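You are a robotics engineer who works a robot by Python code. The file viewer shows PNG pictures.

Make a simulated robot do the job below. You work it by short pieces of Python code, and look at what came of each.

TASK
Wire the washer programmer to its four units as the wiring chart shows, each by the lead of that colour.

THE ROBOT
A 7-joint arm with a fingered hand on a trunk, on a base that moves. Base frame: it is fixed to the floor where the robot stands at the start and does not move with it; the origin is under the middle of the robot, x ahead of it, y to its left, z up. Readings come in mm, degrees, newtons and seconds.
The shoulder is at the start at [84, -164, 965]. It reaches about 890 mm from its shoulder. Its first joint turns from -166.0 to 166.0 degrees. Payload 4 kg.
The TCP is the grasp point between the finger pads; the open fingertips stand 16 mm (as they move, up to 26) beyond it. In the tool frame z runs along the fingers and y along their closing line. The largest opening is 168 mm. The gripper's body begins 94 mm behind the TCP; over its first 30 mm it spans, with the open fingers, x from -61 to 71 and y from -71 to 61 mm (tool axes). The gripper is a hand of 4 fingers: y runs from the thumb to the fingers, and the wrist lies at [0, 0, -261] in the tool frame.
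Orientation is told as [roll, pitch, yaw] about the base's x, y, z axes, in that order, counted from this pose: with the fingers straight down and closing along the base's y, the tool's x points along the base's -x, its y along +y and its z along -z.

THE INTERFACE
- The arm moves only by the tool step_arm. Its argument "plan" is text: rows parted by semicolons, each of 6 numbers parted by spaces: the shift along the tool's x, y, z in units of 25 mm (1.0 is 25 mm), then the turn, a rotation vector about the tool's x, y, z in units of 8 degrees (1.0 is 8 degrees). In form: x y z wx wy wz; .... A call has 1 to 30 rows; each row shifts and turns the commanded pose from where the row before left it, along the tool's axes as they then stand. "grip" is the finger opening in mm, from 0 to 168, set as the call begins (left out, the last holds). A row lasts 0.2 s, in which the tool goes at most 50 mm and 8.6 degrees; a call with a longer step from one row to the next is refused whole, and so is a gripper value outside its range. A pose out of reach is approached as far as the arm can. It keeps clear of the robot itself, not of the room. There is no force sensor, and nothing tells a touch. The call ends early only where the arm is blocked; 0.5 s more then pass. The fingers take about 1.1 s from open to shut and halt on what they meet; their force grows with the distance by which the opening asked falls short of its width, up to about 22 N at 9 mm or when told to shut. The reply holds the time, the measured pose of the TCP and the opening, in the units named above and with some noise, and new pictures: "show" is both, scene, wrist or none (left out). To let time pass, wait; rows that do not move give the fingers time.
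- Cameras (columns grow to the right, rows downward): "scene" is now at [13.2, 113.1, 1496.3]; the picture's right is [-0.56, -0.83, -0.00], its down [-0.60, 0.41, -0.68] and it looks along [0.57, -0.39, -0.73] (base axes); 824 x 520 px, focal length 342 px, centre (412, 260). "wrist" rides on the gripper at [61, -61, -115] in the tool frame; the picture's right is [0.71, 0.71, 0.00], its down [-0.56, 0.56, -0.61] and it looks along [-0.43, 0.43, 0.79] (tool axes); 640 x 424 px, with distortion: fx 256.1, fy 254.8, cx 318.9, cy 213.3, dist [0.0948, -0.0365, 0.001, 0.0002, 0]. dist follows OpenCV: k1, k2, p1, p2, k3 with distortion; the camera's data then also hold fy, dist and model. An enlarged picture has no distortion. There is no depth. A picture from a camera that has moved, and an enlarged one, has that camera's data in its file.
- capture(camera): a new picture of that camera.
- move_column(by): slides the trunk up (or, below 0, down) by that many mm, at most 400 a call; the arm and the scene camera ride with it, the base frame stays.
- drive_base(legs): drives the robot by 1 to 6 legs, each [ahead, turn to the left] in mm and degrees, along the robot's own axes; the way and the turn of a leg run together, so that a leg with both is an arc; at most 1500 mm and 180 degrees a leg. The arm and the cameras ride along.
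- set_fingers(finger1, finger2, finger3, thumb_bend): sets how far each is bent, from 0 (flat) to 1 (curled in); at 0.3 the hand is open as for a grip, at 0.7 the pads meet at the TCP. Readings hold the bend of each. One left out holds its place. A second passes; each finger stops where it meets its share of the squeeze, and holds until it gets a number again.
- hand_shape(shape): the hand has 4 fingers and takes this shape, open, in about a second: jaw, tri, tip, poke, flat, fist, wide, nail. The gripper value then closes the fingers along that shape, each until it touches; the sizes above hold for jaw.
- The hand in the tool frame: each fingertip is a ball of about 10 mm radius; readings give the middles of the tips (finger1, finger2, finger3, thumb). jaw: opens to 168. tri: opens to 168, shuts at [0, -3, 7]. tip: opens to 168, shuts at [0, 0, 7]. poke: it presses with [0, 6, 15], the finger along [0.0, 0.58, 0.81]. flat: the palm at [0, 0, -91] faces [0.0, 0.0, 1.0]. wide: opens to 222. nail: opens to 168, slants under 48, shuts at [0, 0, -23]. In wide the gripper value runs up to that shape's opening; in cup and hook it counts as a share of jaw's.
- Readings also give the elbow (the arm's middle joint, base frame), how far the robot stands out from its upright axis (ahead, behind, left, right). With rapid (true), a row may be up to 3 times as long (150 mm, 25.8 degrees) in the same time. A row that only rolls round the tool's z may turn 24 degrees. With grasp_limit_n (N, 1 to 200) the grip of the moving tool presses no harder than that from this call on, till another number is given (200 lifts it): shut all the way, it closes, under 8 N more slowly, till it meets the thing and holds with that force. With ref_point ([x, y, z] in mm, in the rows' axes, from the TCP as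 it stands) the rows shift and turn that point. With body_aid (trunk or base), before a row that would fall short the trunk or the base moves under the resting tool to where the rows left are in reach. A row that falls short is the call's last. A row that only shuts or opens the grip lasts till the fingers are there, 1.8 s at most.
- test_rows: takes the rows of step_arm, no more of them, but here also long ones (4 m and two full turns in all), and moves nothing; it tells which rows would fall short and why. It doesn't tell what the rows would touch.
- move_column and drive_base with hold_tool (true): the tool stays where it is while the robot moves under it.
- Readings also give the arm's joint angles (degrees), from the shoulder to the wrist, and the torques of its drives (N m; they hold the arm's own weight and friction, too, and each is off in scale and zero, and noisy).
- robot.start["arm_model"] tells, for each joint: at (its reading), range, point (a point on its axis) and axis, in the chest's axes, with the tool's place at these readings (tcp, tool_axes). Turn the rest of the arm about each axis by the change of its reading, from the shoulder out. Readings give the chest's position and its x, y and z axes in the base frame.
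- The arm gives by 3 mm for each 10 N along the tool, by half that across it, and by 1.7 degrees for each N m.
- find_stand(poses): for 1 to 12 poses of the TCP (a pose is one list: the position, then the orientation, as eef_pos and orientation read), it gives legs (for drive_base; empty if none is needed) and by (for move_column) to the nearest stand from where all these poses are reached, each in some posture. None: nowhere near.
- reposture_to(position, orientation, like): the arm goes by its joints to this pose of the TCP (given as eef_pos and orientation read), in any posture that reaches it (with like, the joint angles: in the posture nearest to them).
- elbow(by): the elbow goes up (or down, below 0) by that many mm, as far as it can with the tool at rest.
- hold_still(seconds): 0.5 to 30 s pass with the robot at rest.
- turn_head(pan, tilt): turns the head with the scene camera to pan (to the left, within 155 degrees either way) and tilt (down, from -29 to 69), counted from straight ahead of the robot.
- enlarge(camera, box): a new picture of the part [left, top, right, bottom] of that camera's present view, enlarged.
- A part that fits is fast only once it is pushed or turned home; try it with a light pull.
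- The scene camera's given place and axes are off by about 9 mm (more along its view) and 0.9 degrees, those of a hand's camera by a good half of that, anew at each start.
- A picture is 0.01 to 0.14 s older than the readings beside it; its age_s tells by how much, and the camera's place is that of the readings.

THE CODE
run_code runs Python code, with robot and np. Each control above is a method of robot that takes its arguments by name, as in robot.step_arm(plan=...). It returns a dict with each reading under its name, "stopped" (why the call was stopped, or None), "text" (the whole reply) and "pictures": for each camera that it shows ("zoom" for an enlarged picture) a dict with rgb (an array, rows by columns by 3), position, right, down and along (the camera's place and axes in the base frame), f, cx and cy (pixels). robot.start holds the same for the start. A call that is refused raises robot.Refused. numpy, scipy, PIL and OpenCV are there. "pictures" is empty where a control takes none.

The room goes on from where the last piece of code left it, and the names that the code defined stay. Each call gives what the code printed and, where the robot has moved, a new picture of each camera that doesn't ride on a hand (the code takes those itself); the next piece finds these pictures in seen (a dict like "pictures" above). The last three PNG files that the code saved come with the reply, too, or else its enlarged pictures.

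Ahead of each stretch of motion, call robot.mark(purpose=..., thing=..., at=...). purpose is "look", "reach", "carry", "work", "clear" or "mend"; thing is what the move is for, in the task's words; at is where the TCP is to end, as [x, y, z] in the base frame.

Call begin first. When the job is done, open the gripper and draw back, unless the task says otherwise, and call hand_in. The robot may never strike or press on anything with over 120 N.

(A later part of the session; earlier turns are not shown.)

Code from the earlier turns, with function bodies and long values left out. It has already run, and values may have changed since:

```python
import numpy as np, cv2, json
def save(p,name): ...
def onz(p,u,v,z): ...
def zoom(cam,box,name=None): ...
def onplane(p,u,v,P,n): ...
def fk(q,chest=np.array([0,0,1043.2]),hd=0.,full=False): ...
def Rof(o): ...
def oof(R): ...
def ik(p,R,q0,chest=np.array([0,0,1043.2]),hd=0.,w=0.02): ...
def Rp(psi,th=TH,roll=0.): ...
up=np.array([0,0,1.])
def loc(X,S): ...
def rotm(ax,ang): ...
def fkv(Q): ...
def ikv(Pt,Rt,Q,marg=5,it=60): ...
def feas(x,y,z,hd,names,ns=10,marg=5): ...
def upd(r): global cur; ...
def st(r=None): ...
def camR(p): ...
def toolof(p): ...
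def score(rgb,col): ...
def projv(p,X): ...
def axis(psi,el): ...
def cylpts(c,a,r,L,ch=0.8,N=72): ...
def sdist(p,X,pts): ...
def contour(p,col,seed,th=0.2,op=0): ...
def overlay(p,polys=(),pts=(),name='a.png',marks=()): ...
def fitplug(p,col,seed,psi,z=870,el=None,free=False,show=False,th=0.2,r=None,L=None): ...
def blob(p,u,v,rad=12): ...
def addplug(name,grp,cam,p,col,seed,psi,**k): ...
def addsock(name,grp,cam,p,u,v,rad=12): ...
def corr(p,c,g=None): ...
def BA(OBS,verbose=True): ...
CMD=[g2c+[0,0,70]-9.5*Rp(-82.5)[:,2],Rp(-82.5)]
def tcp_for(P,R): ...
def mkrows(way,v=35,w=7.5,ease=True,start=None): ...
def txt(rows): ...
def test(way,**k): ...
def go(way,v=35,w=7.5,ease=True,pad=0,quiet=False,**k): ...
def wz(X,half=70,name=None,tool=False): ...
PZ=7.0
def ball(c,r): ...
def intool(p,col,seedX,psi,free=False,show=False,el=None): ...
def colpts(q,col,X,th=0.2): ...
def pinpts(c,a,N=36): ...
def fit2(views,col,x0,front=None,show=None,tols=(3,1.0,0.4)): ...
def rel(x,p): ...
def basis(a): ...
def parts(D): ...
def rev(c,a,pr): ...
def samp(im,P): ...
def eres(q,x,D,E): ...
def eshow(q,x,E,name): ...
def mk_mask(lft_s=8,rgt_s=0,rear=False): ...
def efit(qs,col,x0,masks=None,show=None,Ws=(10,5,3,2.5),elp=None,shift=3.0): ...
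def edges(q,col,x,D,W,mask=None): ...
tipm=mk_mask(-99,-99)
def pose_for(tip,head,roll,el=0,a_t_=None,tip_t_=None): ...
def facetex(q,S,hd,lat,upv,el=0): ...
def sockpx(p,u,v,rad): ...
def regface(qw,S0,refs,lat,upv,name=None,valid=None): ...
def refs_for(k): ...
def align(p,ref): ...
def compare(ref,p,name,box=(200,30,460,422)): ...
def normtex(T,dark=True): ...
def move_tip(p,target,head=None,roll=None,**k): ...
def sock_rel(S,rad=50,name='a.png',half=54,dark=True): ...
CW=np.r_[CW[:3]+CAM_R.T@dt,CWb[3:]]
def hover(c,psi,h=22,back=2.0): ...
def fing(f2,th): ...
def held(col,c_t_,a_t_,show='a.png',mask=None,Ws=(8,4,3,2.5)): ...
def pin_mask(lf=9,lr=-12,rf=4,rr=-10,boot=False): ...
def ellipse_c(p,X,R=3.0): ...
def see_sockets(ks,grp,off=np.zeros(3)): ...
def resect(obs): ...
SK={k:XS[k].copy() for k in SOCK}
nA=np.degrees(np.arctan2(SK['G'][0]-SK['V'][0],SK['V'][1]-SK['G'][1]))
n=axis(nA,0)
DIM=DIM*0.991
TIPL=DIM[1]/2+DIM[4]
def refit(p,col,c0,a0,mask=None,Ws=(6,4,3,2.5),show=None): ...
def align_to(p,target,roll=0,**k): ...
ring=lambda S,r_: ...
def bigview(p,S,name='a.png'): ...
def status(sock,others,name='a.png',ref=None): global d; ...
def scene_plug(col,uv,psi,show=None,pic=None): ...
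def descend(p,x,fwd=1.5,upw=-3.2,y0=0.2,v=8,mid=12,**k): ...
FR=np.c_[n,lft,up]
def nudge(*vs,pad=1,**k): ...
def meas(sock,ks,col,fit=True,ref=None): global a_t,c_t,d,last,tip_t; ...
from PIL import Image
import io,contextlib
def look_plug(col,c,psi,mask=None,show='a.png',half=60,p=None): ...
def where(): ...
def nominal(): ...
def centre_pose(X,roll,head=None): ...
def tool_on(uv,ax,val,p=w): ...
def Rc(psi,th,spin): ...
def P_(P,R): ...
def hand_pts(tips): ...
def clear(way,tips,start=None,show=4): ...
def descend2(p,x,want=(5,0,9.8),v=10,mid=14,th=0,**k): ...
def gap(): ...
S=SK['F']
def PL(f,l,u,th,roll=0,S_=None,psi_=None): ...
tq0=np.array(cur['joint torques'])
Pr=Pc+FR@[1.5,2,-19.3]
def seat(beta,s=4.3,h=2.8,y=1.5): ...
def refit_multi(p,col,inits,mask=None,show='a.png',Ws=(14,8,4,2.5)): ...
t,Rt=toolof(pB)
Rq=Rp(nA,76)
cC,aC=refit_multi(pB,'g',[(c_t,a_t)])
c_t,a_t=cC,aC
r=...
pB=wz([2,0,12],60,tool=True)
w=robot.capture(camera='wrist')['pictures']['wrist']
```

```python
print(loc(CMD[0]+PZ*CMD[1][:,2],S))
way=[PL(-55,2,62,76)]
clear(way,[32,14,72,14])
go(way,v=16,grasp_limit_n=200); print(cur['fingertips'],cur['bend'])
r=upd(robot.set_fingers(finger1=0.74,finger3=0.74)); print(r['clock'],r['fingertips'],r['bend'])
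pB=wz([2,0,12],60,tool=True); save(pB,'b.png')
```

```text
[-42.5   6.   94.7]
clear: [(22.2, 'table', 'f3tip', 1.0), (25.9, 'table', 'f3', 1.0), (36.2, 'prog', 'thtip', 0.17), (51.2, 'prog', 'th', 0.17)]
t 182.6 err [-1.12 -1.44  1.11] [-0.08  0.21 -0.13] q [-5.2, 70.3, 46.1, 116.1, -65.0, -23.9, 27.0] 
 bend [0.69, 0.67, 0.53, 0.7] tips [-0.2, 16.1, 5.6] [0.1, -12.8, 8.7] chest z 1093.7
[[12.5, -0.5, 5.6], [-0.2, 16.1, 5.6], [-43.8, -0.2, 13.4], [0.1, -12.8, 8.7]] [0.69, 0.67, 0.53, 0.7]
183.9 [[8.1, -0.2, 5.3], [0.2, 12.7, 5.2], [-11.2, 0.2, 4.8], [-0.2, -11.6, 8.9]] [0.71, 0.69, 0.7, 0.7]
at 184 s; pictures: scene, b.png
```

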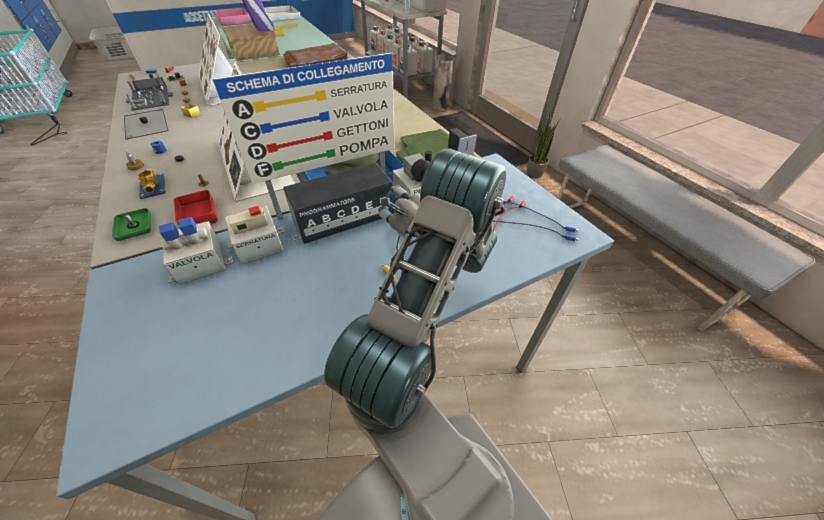

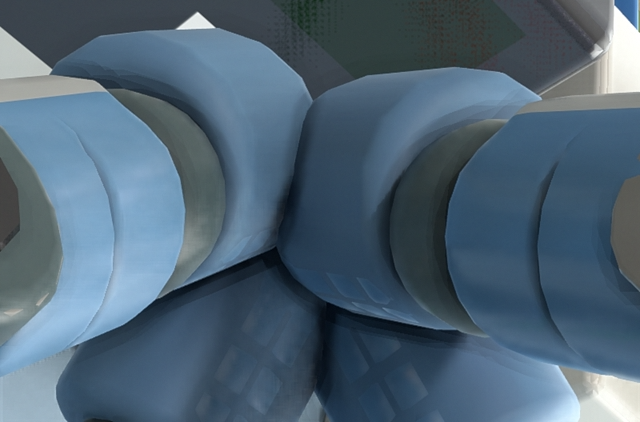

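```python
w=robot.capture(camera='wrist')['pictures']['wrist']
Image.fromarray(w['rgb']).resize((1280,848),Image.LANCZOS).save('w.png')
sz=zoom('scene',[345,175,485,285],'a.png')
```

```text
at 184 s; pictures: w.png, a.png
```

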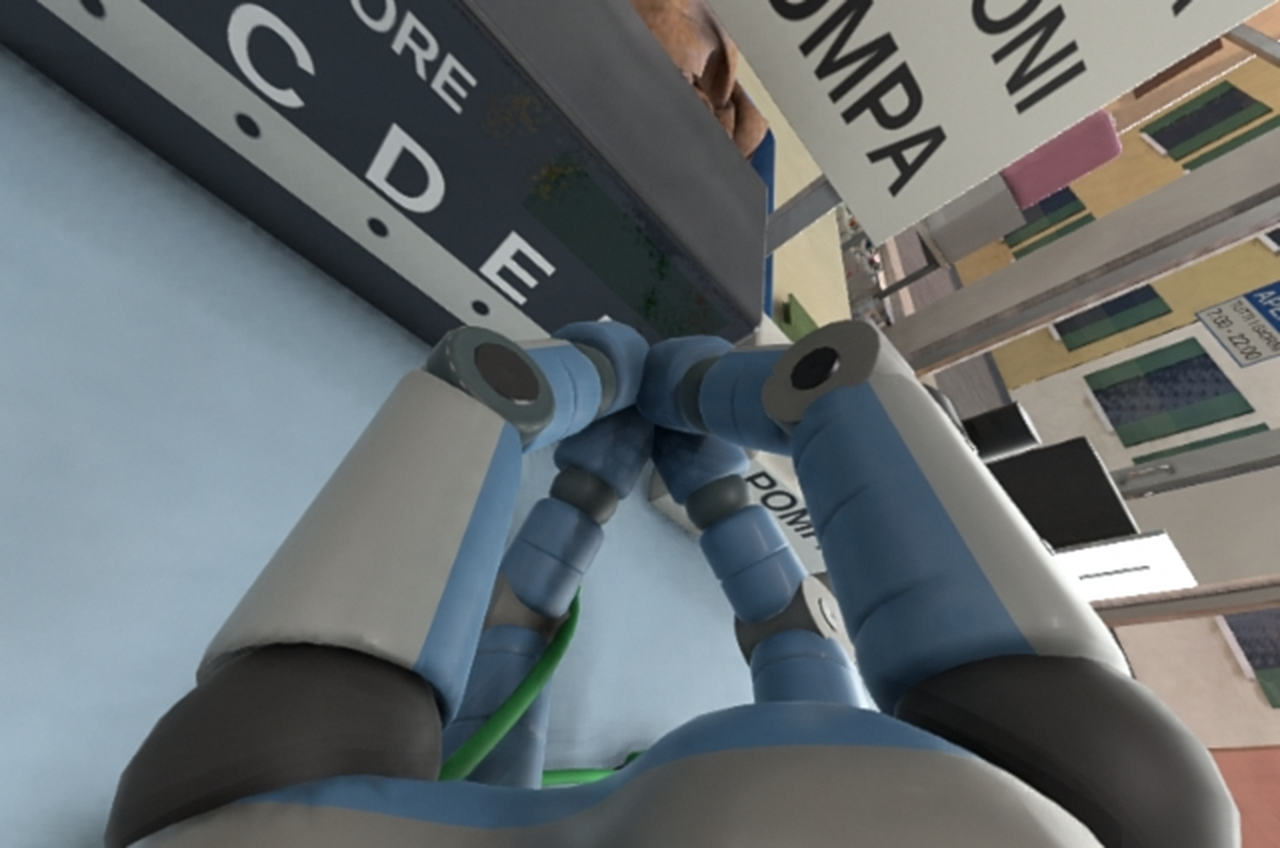

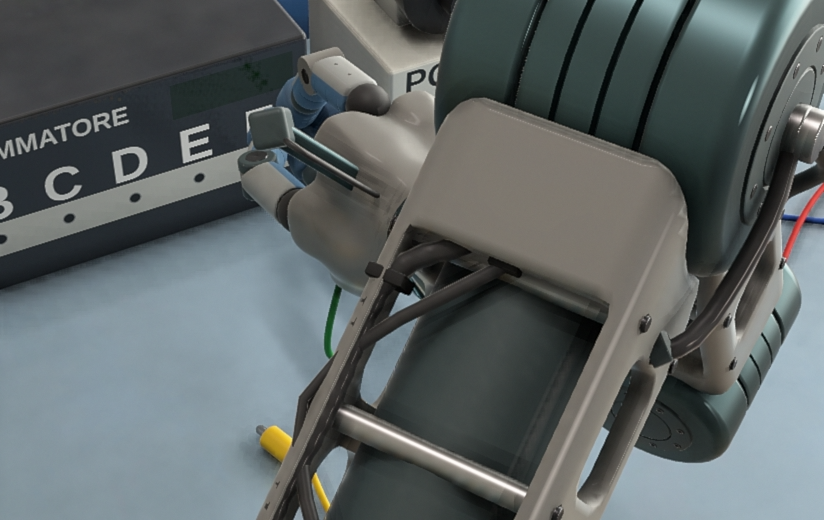

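```python
way=[PL(-85,2,62,60),PL(-120,0,50,25),PL(-135,-4,35,0)]
clear(way,[42]*4); test(way,v=20)
robot.mark(purpose='mend',thing='green lead',at=[float(v) for v in way[-1][0]])
go(way,v=20,grip=64)
w=robot.capture(camera='wrist')['pictures']['wrist']
Image.fromarray(w['rgb']).resize((1280,848),Image.LANCZOS).save('w.png'); print(cur['fingertips'])
```

```text
clear: [(41.9, 'table', 'f3', 0.03), (43.1, 'prog', 'f1tip', 0.03), (48.5, 'table', 'f3tip', 0.03), (58.7, 'prog', 'f1', 1.0)]
12 rows: every row is in reach
fingertips at the last pose, as now bent (base frame): [[610.0, -271.0, 940.0], [601.0, -284.0, 939.0], [593.0, -269.0, 939.0], [603.0, -258.0, 935.0]]
t 187.0 err [-3.48 -0.66  0.3 ] [ 0.14  0.39 -0.14] q [1.9, 33.9, 36.4, 76.8, 0.0, 67.2, 60.2] 
 bend [0.55, 0.55, 0.55, 0.55] tips [0.2, 40.9, 7.0] [0.1, -40.5, 7.2] chest z 1094.5
[[41.6, 0.3, 7.3], [0.2, 40.9, 7.0], [-40.8, 0.0, 6.2], [0.1, -40.5, 7.2]]
at 188 s; pictures: scene, w.png
```

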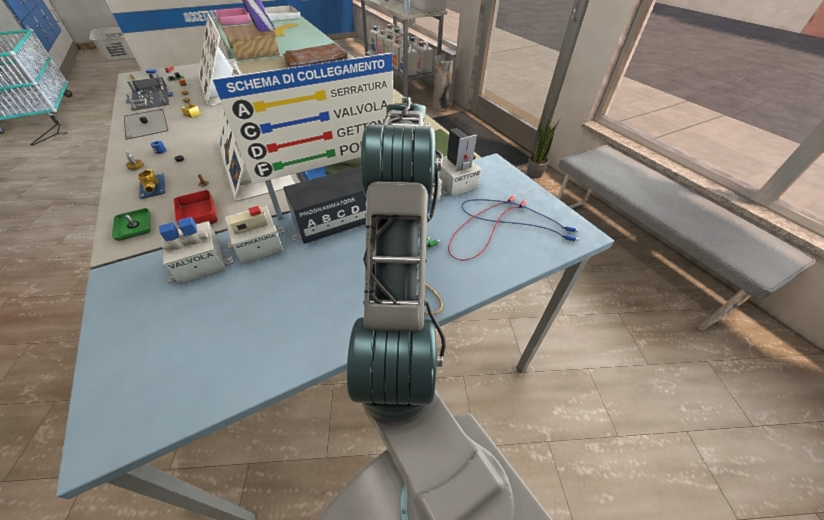

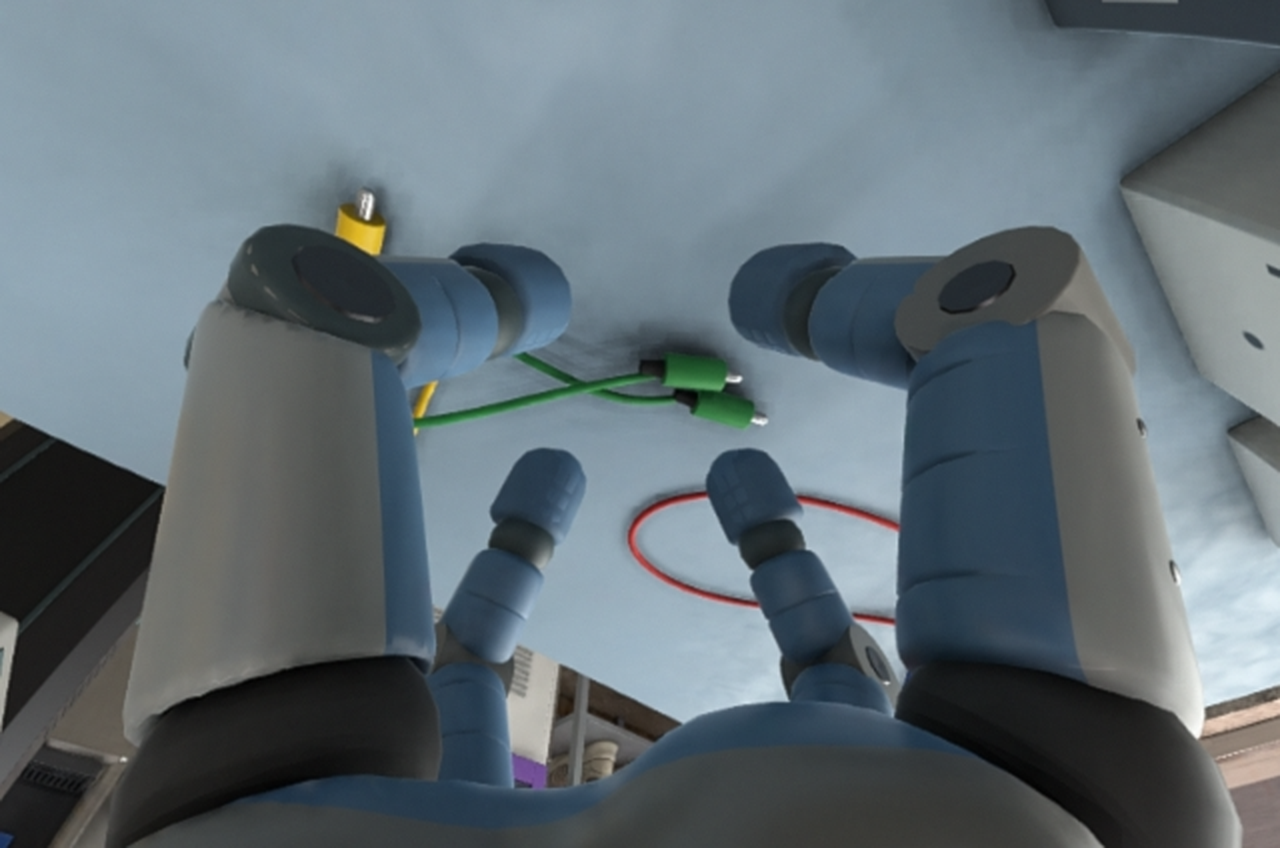

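```python
qw=corr(w,CW)
pz=zoom('wrist',[245,140,395,240],'b.png')
for uv in [(695,372),(722,410),(742,379),(766,421),(642,367),(678,397),(580,385),(520,355),(418,423),(362,230),(428,395)]: print(uv,onz(qw,uv[0]/2,uv[1]/2,867))
def anym(i,sa,side): return np.ones(len(sa),bool) if i==0 else (sa>DIM[1]/2+DIM[4]-2.2 if i==1 else np.zeros(len(sa),bool))
res=[]
for uv,nm in [((695,372),'a.png'),((722,410),'c.png')]:
    c0=onz(qw,uv[0]/2,uv[1]/2,868.5); p=wz(c0,54)
    res.append(efit([corr(p,CW)],'g',np.r_[c0,-68,0],[anym],Ws=(14,8,4,2.5),elp=(0,1),show=[nm]))
```

```text
(695, 372) [ 590.05 -307.99  867.  ]
(722, 410) [ 582.98 -331.63  867.  ]
(742, 379) [ 600.46 -326.3   867.  ]
(766, 421) [ 591.43 -351.79  867.  ]
(642, 367) [ 577.32 -288.61  867.  ]
(678, 397) [ 575.53 -311.22  867.  ]
(580, 385) [ 552.57 -273.39  867.  ]
(520, 355) [ 548.76 -245.05  867.  ]
(418, 423) [ 487.28 -228.18  867.  ]
(362, 230) [ 556.98 -175.96  867.  ]
(428, 395) [ 504.92 -224.67  867.  ]
efit [ 598.69 -287.79  905.8   -53.33   -0.01] sd [0.21 0.22 0.4  0.44 0.5 ] res 0.82 [[10, 8, 0]]
efit [ 584.58 -323.81  869.43  -59.94   -0.07] sd [0.11 0.06 0.18 0.35 0.51] res 0.05 [[154, 0, 0]]
at 188 s; pictures: b.png, a.png, c.png
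```

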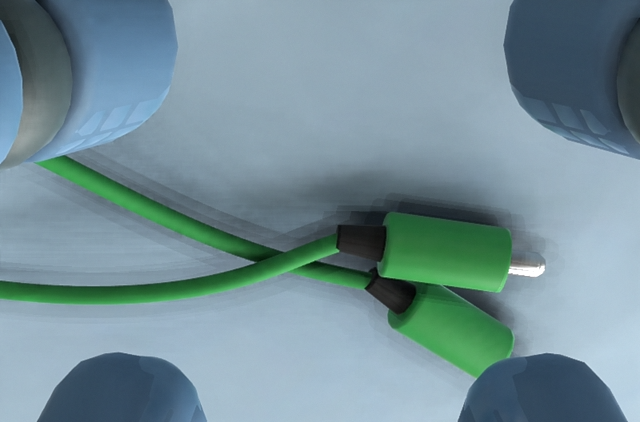

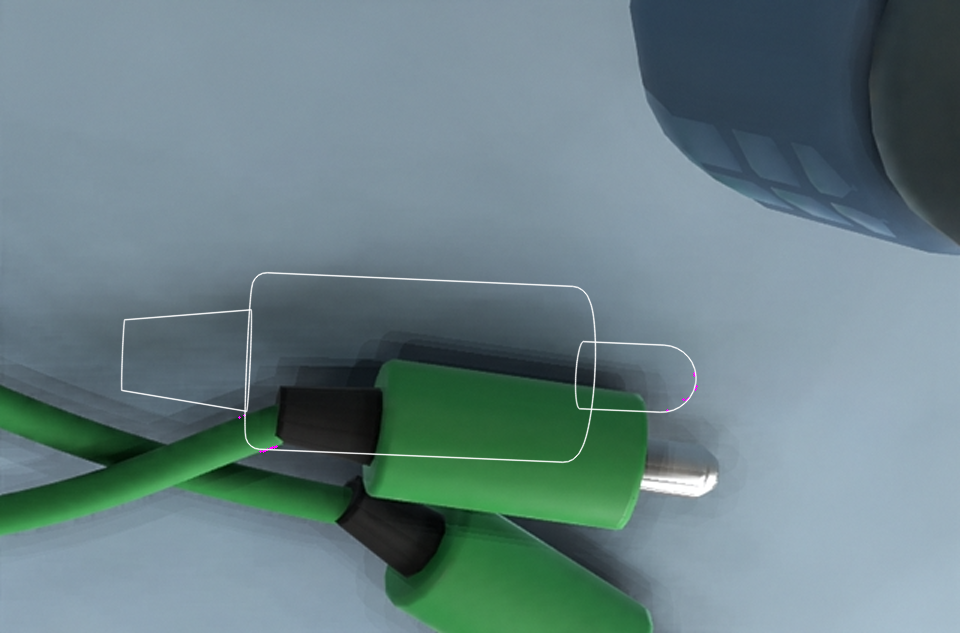

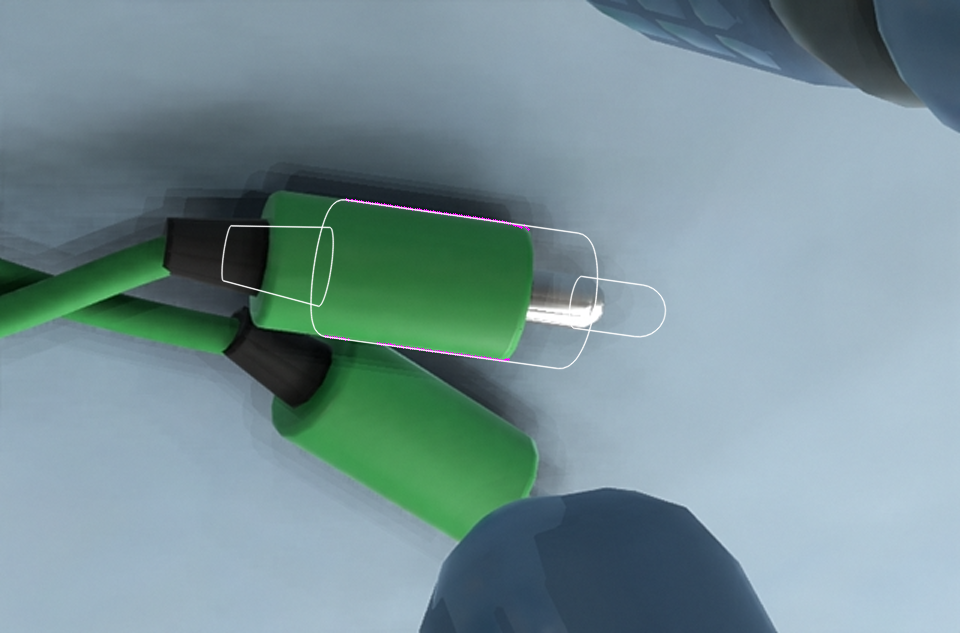

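```python
w=robot.capture(camera='wrist')['pictures']['wrist']; qw=corr(w,CW)
Image.fromarray(w['rgb']).resize((1280,848),Image.LANCZOS).save('w.png')
qz=corr(pz,CW); res=[]
for uv,ps,nm in [((447,252),-60,'a.png'),((455,333),-88,'c.png')]:
    c0=onz(qz,*uv,868.5); p=wz(c0,54)
    res.append(efit([corr(p,CW)],'g',np.r_[c0,ps,0],[anym],Ws=(12,8,4,2.5),elp=(0,1),show=[nm]))
```

```text
efit [ 581.3  -318.32  869.32  -59.47    0.55] sd [0.05 0.07 0.12 0.2  0.29] res 0.1 [[273, 31, 0]]
efit [ 567.16 -334.09  868.7   -87.54   -0.72] sd [0.1  0.12 0.19 0.2  0.35] res 0.07 [[200, 8, 0]]
at 188 s; pictures: w.png, a.png, c.png
```

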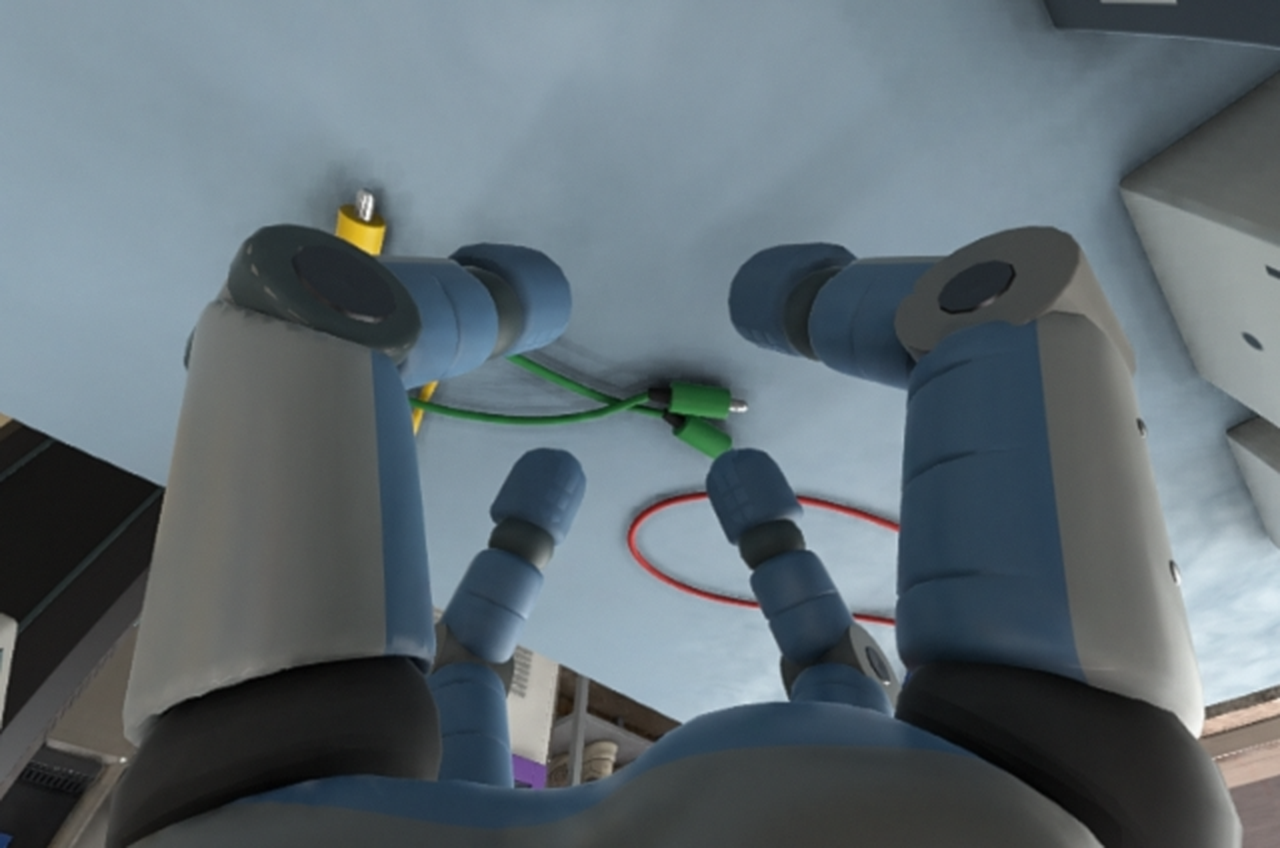

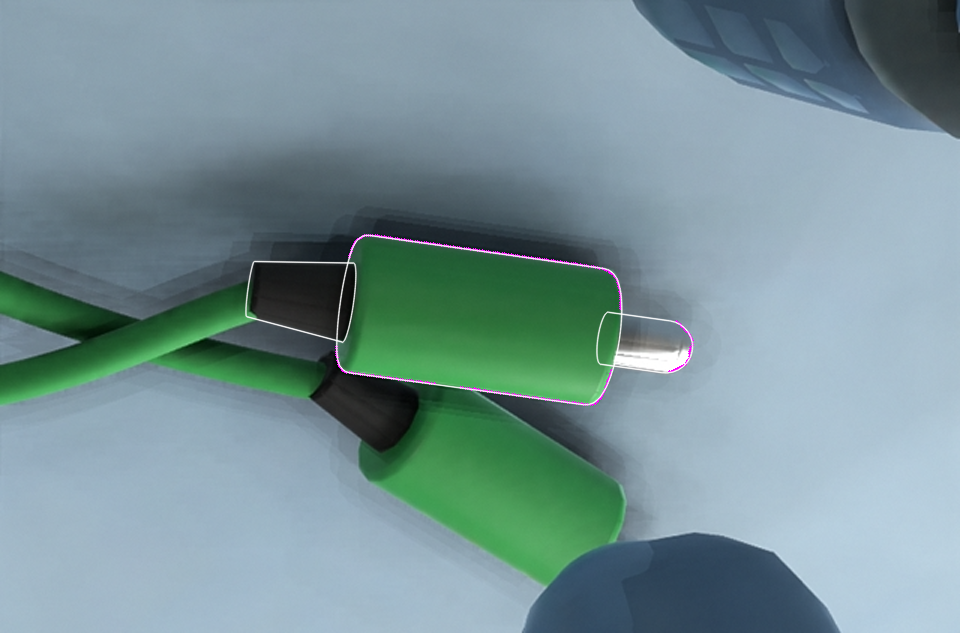

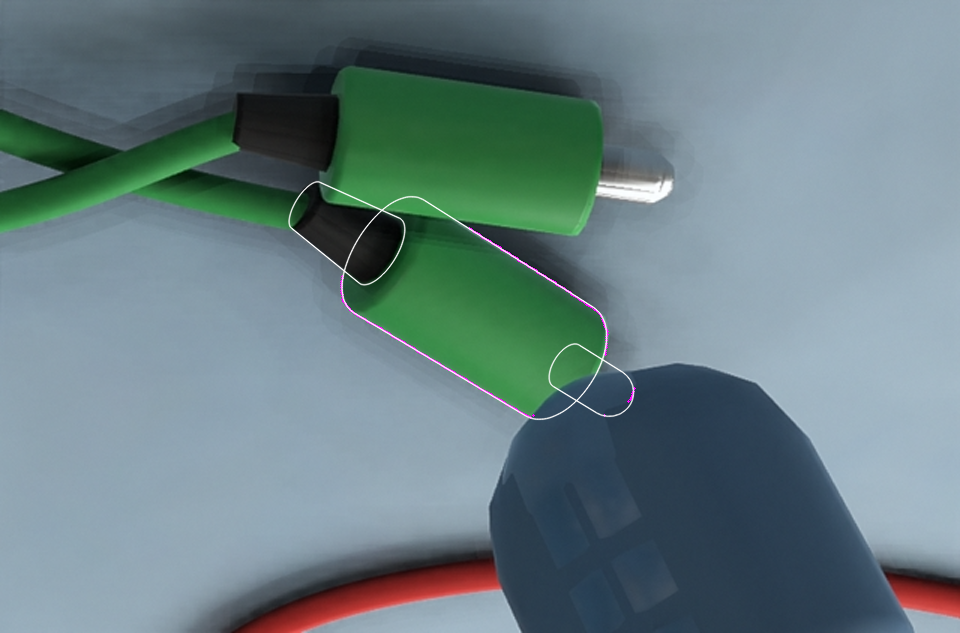

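```python
xa,xb=res; ca=np.r_[xa[:2],868.5]; a=axis(xa[3],0); l=np.cross(up,a); Ra=Rp(xa[3],0)
t,Rt=toolof(w); off=CMD[0]-t; print(FR.T@off)
way=[P_(ca+30*a+[0,0,40],Rp(xa[3]+8,0)),P_(ca+37*a-0.5*l+[0,0,22],Ra),P_(ca+36*a-0.5*l+[0,0,6],Ra)]
way2=[P_(ca-5.5*a-0.5*l+[0,0,5],Ra)]
clear(way+way2,[42,20,105,20]); test(way+way2,v=20)
robot.mark(purpose='reach',thing='green lead, plug for F',at=[float(v) for v in way2[-1][0]])
r=upd(robot.set_fingers(finger2=0.655,thumb_bend=0.655,finger3=0.22)); print(r['clock'],r['fingertips'])
go(way,v=20,pad=1); print(cur['fingertips'])
w=robot.capture(camera='wrist')['pictures']['wrist']; qw=corr(w,CW)
Image.fromarray(w['rgb']).resize((1280,848),Image.LANCZOS).save('w.png')
t,Rt=toolof(w); X=t+PZ*Rt[:,2]-ca; print(X@a,X@l,X[2])
```

```text
[ 2.59  1.91 -0.96]
clear: [(2.7, 'table', 'f1tip', 1.0), (17.9, 'table', 'f2', 1.0), (33.7, 'inlet', 'cam', 0.81), (41.1, 'pump', 'cam', 0.76)]
12 rows: every row is in reach
fingertips at the last pose, as now bent (base frame): [[597.0, -351.0, 875.0], [540.0, -335.0, 875.0], [555.0, -279.0, 875.0], [611.0, -294.0, 875.0]]
189.0 [[41.6, 0.3, 7.3], [0.4, 20.9, 7.1], [-79.3, 0.3, 6.5], [-0.1, -19.8, 6.0]]
t 191.4 err [-3.06 -1.12 -0.9 ] [0.21 0.24 0.17] q [6.9, 35.5, 50.9, 64.4, 0.0, 65.1, 107.4] 
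 bend [0.55, 0.65, 0.22, 0.65] tips [-0.5, 19.4, 6.3] [-0.1, -19.8, 6.0] chest z 1094.3
[[41.6, 0.3, 7.3], [-0.5, 19.4, 6.3], [-105.1, -0.2, 0.9], [-0.1, -19.8, 6.0]]
36.97889201026616 -5.160622675974235 5.4773639956085844
at 191 s; pictures: scene, w.png
```

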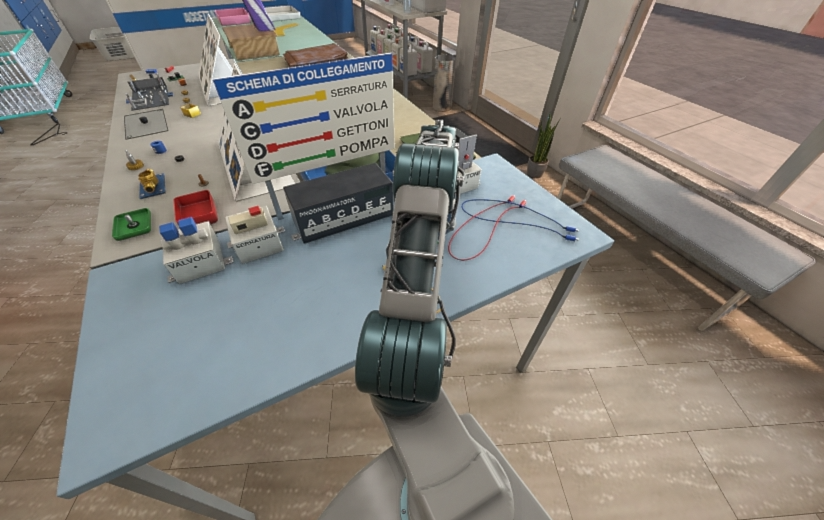

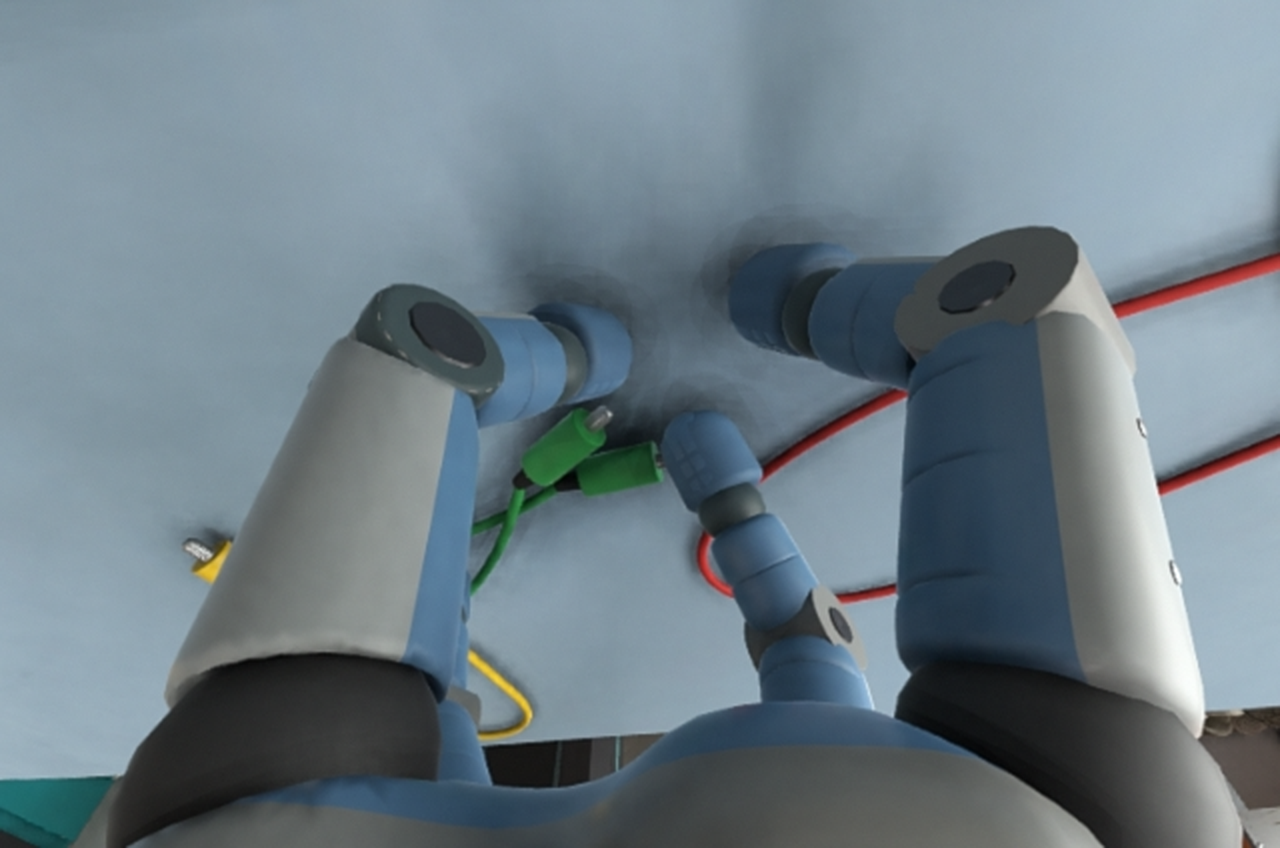

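```python
res=[]
for x0,nm in [(xa,'a.png'),(xb,'b.png')]:
    p=wz(np.r_[x0[:2],869],54)
    best=None
    for dx in [(0,0),(-2,0),(2,0),(0,2),(0,-2),(-3,-2),(3,2)]:
        try:
            with contextlib.redirect_stdout(io.StringIO()): y=efit([corr(p,CW)],'g',np.r_[x0[:2]+dx,868.7,x0[3],0],[anym],Ws=(12,8,4,2.5),elp=(0,1))
            E=edges(corr(p,CW),'g',y,DIM,3,anym); sc=(np.abs(eres(corr(p,CW),y,DIM,E))<.6).sum()
            if best is None or sc>best[0]: best=(sc,y)
        except Exception: pass
    y=efit([corr(p,CW)],'g',best[1],[anym],Ws=(3,2.5),elp=(0,1),show=[nm]); c_,a_=rel(y,p); print('  tip',c_+TIPL*a_); res.append(y)
```

```text
efit [ 582.22 -321.33  869.7   -59.49    0.76] sd [0.05 0.03 0.06 0.06 0.11] res 0.1 [[364, 60, 0]]
 in tool [-33.88  -4.48  11.47] axis [ 1.    0.   -0.02] fwd -20.8 up -27.1
  tip [-11.66  -4.43  11.05]
efit [ 566.93 -336.04  867.85  -88.01   -0.94] sd [0.05 0.02 0.05 0.23 0.26] res 0.07 [[338, 13, 0]]
 in tool [-29.01  16.17  13.3 ] axis [0.88 0.48 0.01] fwd -16.1 up -25.0
  tip [-9.5  26.82 13.56]
at 191 s; pictures: a.png, b.png
```

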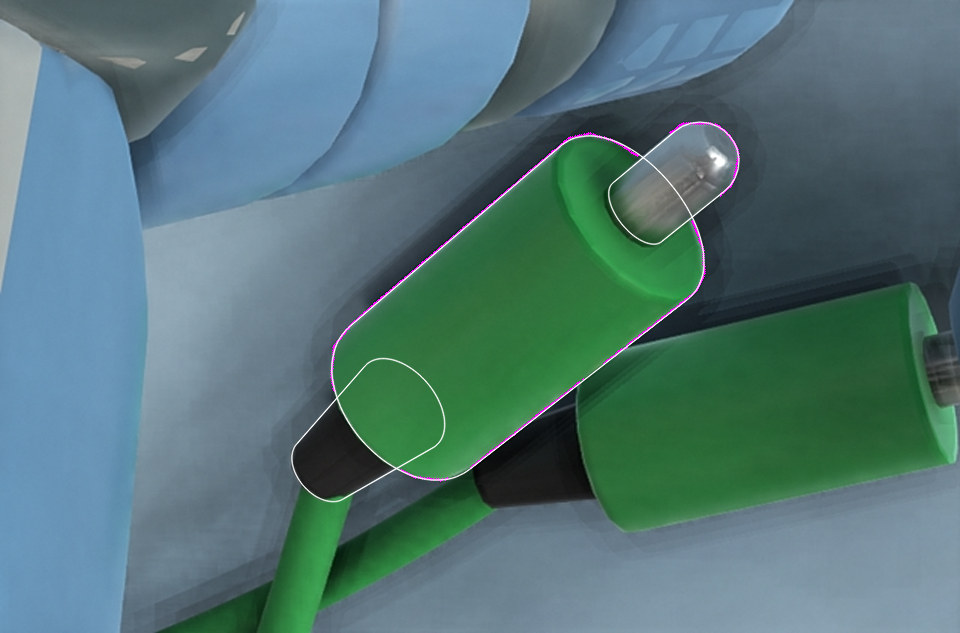

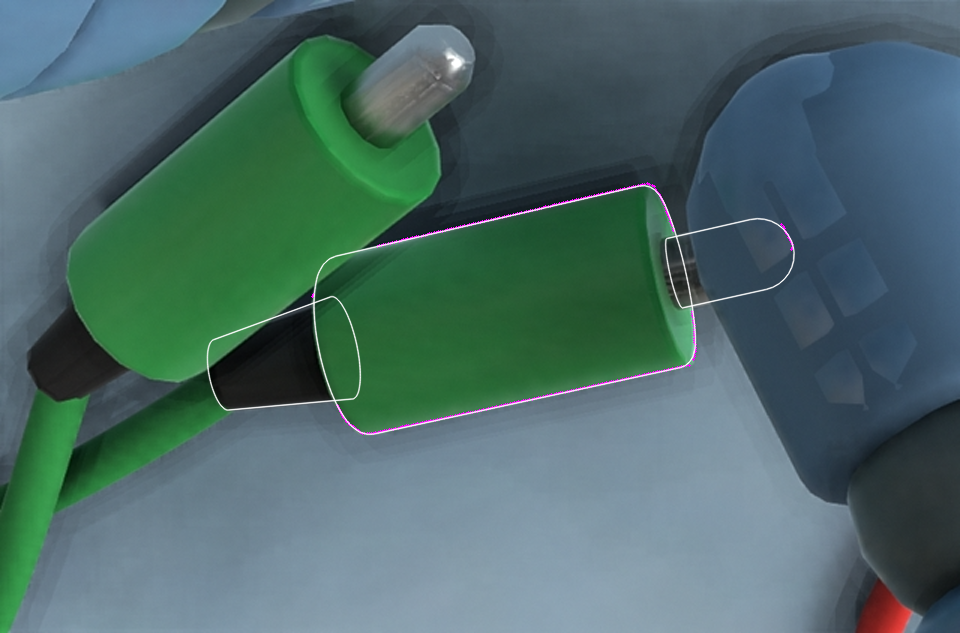

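```python
p0,Rq=CMD[0].copy(),CMD[1].copy()
way=[(p0+Rq@[x_,y_,0],Rq) for x_,y_ in [(-6,-10.5),(-15,1),(-23,-2),(-39.5,-4)]]
go(way,v=6,pad=1)
w=robot.capture(camera='wrist')['pictures']['wrist']
pB=wz([-8,5,10],90,'b.png',tool=True)
p1=wz([4,0,10],60,tool=True); c1,a1=refit_multi(p1,'g',[(np.array([x_,y_,11.5]),np.array([np.cos(b),np.sin(b),0])) for x_ in (5,1,-3) for y_,b in ((0,0),(-2,.15),(1,-.1))],mask=tipm)
```

```text
t 193.9 err [-2.94 -1.28  0.7 ] [0.21 0.24 0.17] q [0.8, 41.4, 44.3, 76.0, 0.0, 59.9, 107.7] 
 bend [0.55, 0.65, 0.22, 0.65] tips [-0.5, 19.4, 6.3] [-0.1, -19.8, 6.0] chest z 1094.3
efit [ 583.37 -320.15  870.32  -61.17    1.39] sd [0.04 0.01 0.07 0.08 0.14] res 0.16 [[347, 42, 81]]
 in tool [ 5.99 -1.08 12.69] axis [ 1.    0.03 -0.03] fwd 8.3 up 0.2
 tip [28.2  -0.32 12.06]
 score 348 beta -1.6 s 5.8 h 5.9
at 194 s; pictures: scene, b.png, a.png
```

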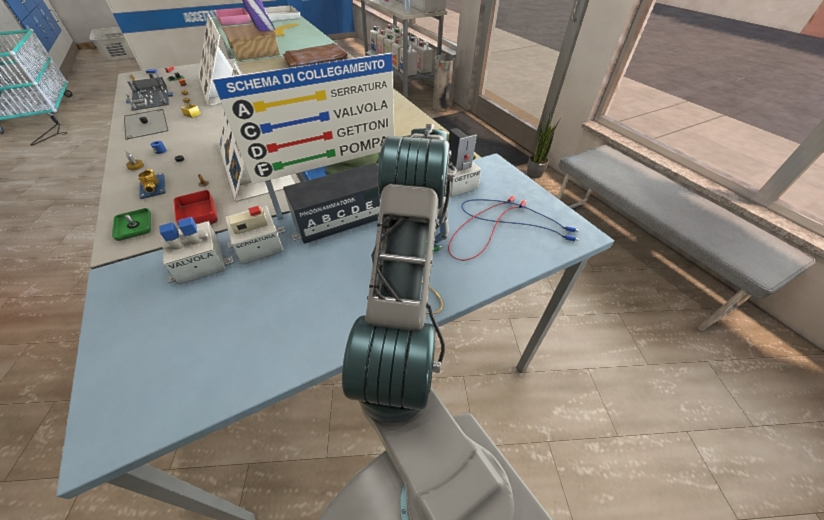

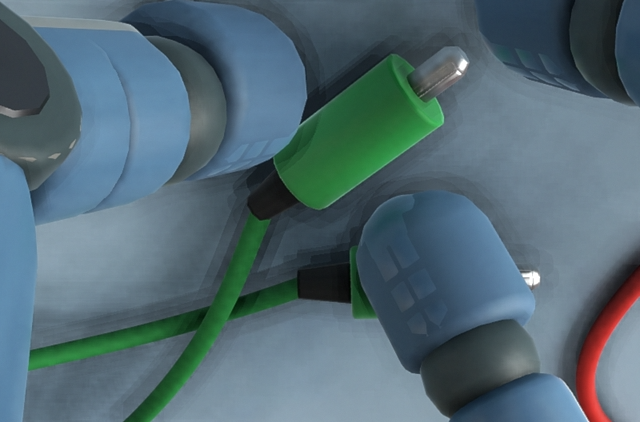

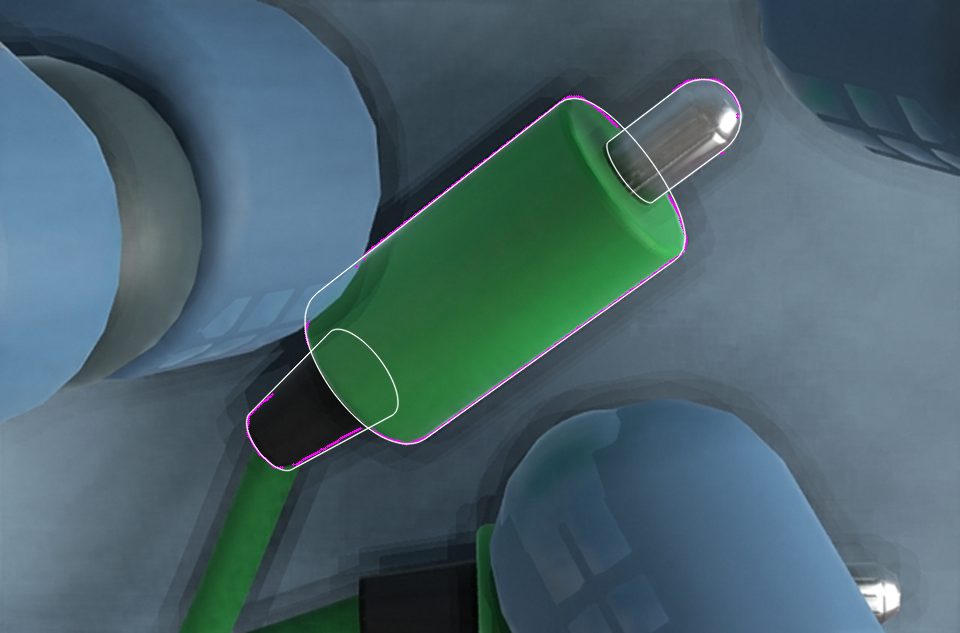

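```python
tq0=np.array(cur['joint torques'])
go([(CMD[0]+CMD[1]@[0.8,-0.8,3.4],CMD[1])],pad=2,grasp_limit_n=5)
print('dq',np.array(cur['joint torques'])-tq0)
p1=wz([4,0,10],60,tool=True); c1,a1=refit(p1,'g',c1-[0.8,-0.8,3],a1,mask=tipm,Ws=(16,10,6,4,2.5),show='a.png')
def pinch():
    global tq0
    tq0=np.array(cur['joint torques']); fing(0.74,0.74)
    for i in range(3):
        if gap()<29.5: break
        r=upd(robot.hold_still(seconds=0.5)); print(r['clock'],r['bend'],r['fingertips'][1],r['fingertips'][3],'%.1f'%gap())
if 8.3<c1[2]<10.4:
    pinch()
    pA=wz([4,0,10],60,tool=True); cA,aA=refit(pA,'g',c1,a1,Ws=(16,12,8,4,2.5),show='b.png')
```

```text
t 194.8 err [-2.83 -1.09 -0.4 ] [0.21 0.24 0.17] q [1.0, 41.1, 45.1, 75.6, 0.0, 59.6, 107.8] 
 bend [0.55, 0.65, 0.22, 0.65] tips [-0.5, 19.4, 6.3] [-0.1, -19.8, 6.0] chest z 1094.3
dq [-0.1  -0.3  -0.2   0.18 -0.09 -0.02  0.05]
efit [ 583.45 -320.92  870.02  -61.47    1.18] sd [0.04 0.01 0.06 0.08 0.13] res 0.2 [[391, 43, 90]]
 in tool [ 4.48 -0.12  8.71] axis [ 1.    0.04 -0.03] fwd 4.4 up 2.0
 tip [26.69  0.72  8.14]
bend [0.55, 0.68, 0.22, 0.68] [-0.1 14.6  6.5] [  0.8 -14.8   6.6] dist 29.4 dq [ 0.46  0.08  0.52 -0.17  0.11  0.13  0.04] None
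efit [ 583.75 -319.28  871.01  -62.28   -0.41] sd [0.06 0.01 0.09 0.18 0.31] res 0.21 [[165, 55, 0]]
 in tool [ 4.17 -0.77  9.91] axis [1.   0.05 0.  ] fwd 5.0 up 0.9
 tip [26.37  0.33  9.96]
at 196 s; pictures: scene, a.png, b.png
```

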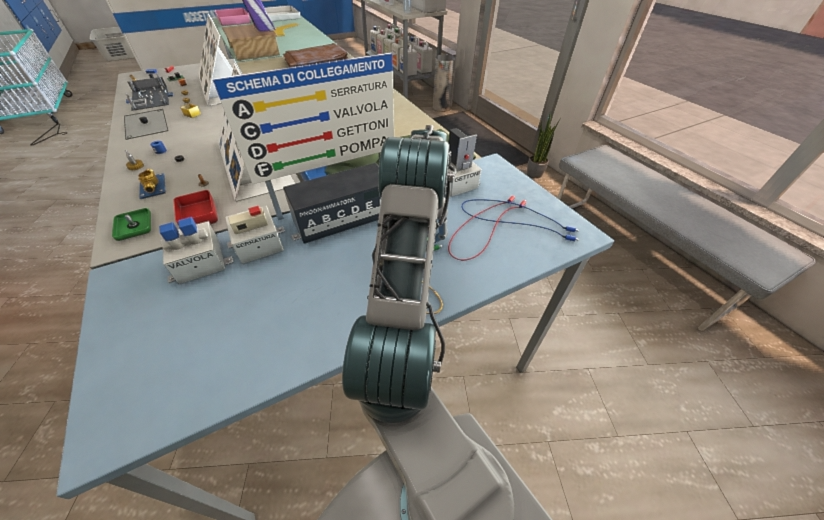

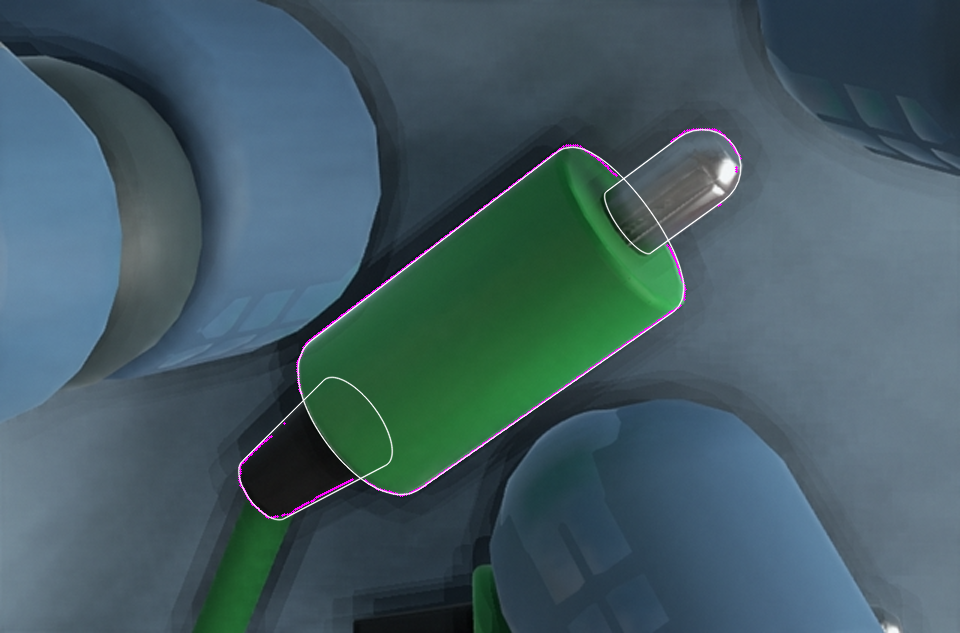

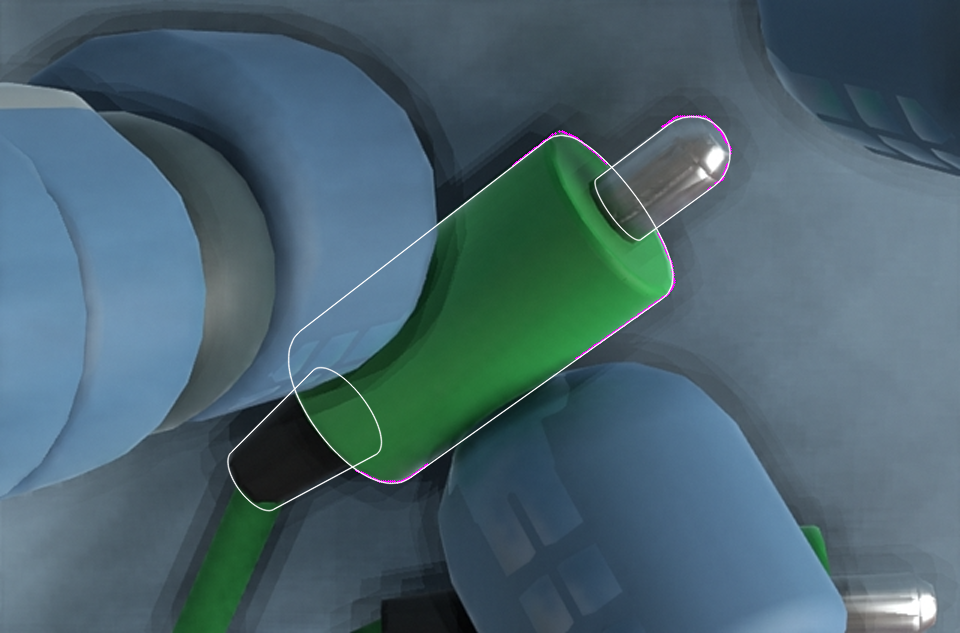

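```python
c_t,a_t=cA,aA
robot.mark(purpose='carry',thing='green lead, plug for F: turn it along the fingers on the programmer top',at=[float(v) for v in PL(12,6,88,76)[0]])
print(loc(Pr,S))
P0=CMD[0]+PZ*CMD[1][:,2]
r=upd(robot.hold_still(seconds=0.5)); print(gap())
nudge((0,0,4),(0,0,8),(0,0,10),pad=0); print(gap())
wayU=[PL(-125,-35,30,3,psi_=-45),PL(-100,-15,75,10,psi_=-22),PL(-70,-2,103,15),PL(-20,5,104,15),PL(9.5,6,100,15)]
clear(wayU,[42,14,105,14],show=5)
if gap()>25: go(wayU,v=22,pad=0)
tq0=np.array(cur['joint torques'])
pB=wz([2,0,14],60,tool=True); print(cur['fingertips'])
w=robot.capture(camera='wrist')['pictures']['wrist']
Image.fromarray(w['rgb']).resize((1280,848),Image.LANCZOS).save('w.png')
cC,aC=refit_multi(pB,'g',[seat(b,4.2,3.3,0) for b in (-10,-4,2)]); t,Rt=toolof(pB); print('pinch',loc(t+PZ*Rt[:,2],S))
```

```text
[ 9.5  6.  82.7]
27.253807073508096
t 197.8 None err [-3.02 -1.29 -0.2 ] tips [-0.1, 14.1, 7.0] [-0.4, -14.2, 7.2] dq [ 0.5  -0.52  0.08 -1.02  0.06  0.09  0.03]
28.30229672659093
clear: [(11.5, 'prog', 'f2tip', 1.0), (25.9, 'prog', 'f2', 1.0), (26.9, 'table', 'f2tip', 0.02), (41.9, 'table', 'f2', 0.02), (44.6, 'chart', 'f1', 1.0)]
t 200.9 err [-1.36 -0.19 -0.06] [ 0.23  0.38 -0.29] q [16.0, 13.7, 52.5, 38.1, -23.0, 74.9, 89.7] 
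 bend [0.55, 0.68, 0.22, 0.69] tips [-0.1, 14.1, 7.0] [-0.4, -14.2, 7.2] chest z 1095.6
[[41.6, 0.3, 7.3], [-0.1, 14.1, 7.0], [-105.1, -0.2, 0.9], [-0.4, -14.2, 7.2]]
efit [ 751.61 -274.16  998.88   -8.87   19.64] sd [0.02 0.05 0.1  0.16 0.24] res 0.24 [[170, 58, 0]]
 in tool [ 4.6  -0.56 10.57] axis [ 1.    0.05 -0.09] fwd 5.8 up 0.7
 tip [26.72  0.52  8.64]
 score 174 beta -5.0 s 4.3 h 4.0
pinch [  6.56   4.8  100.27]
at 201 s; pictures: scene, w.png, a.png
```

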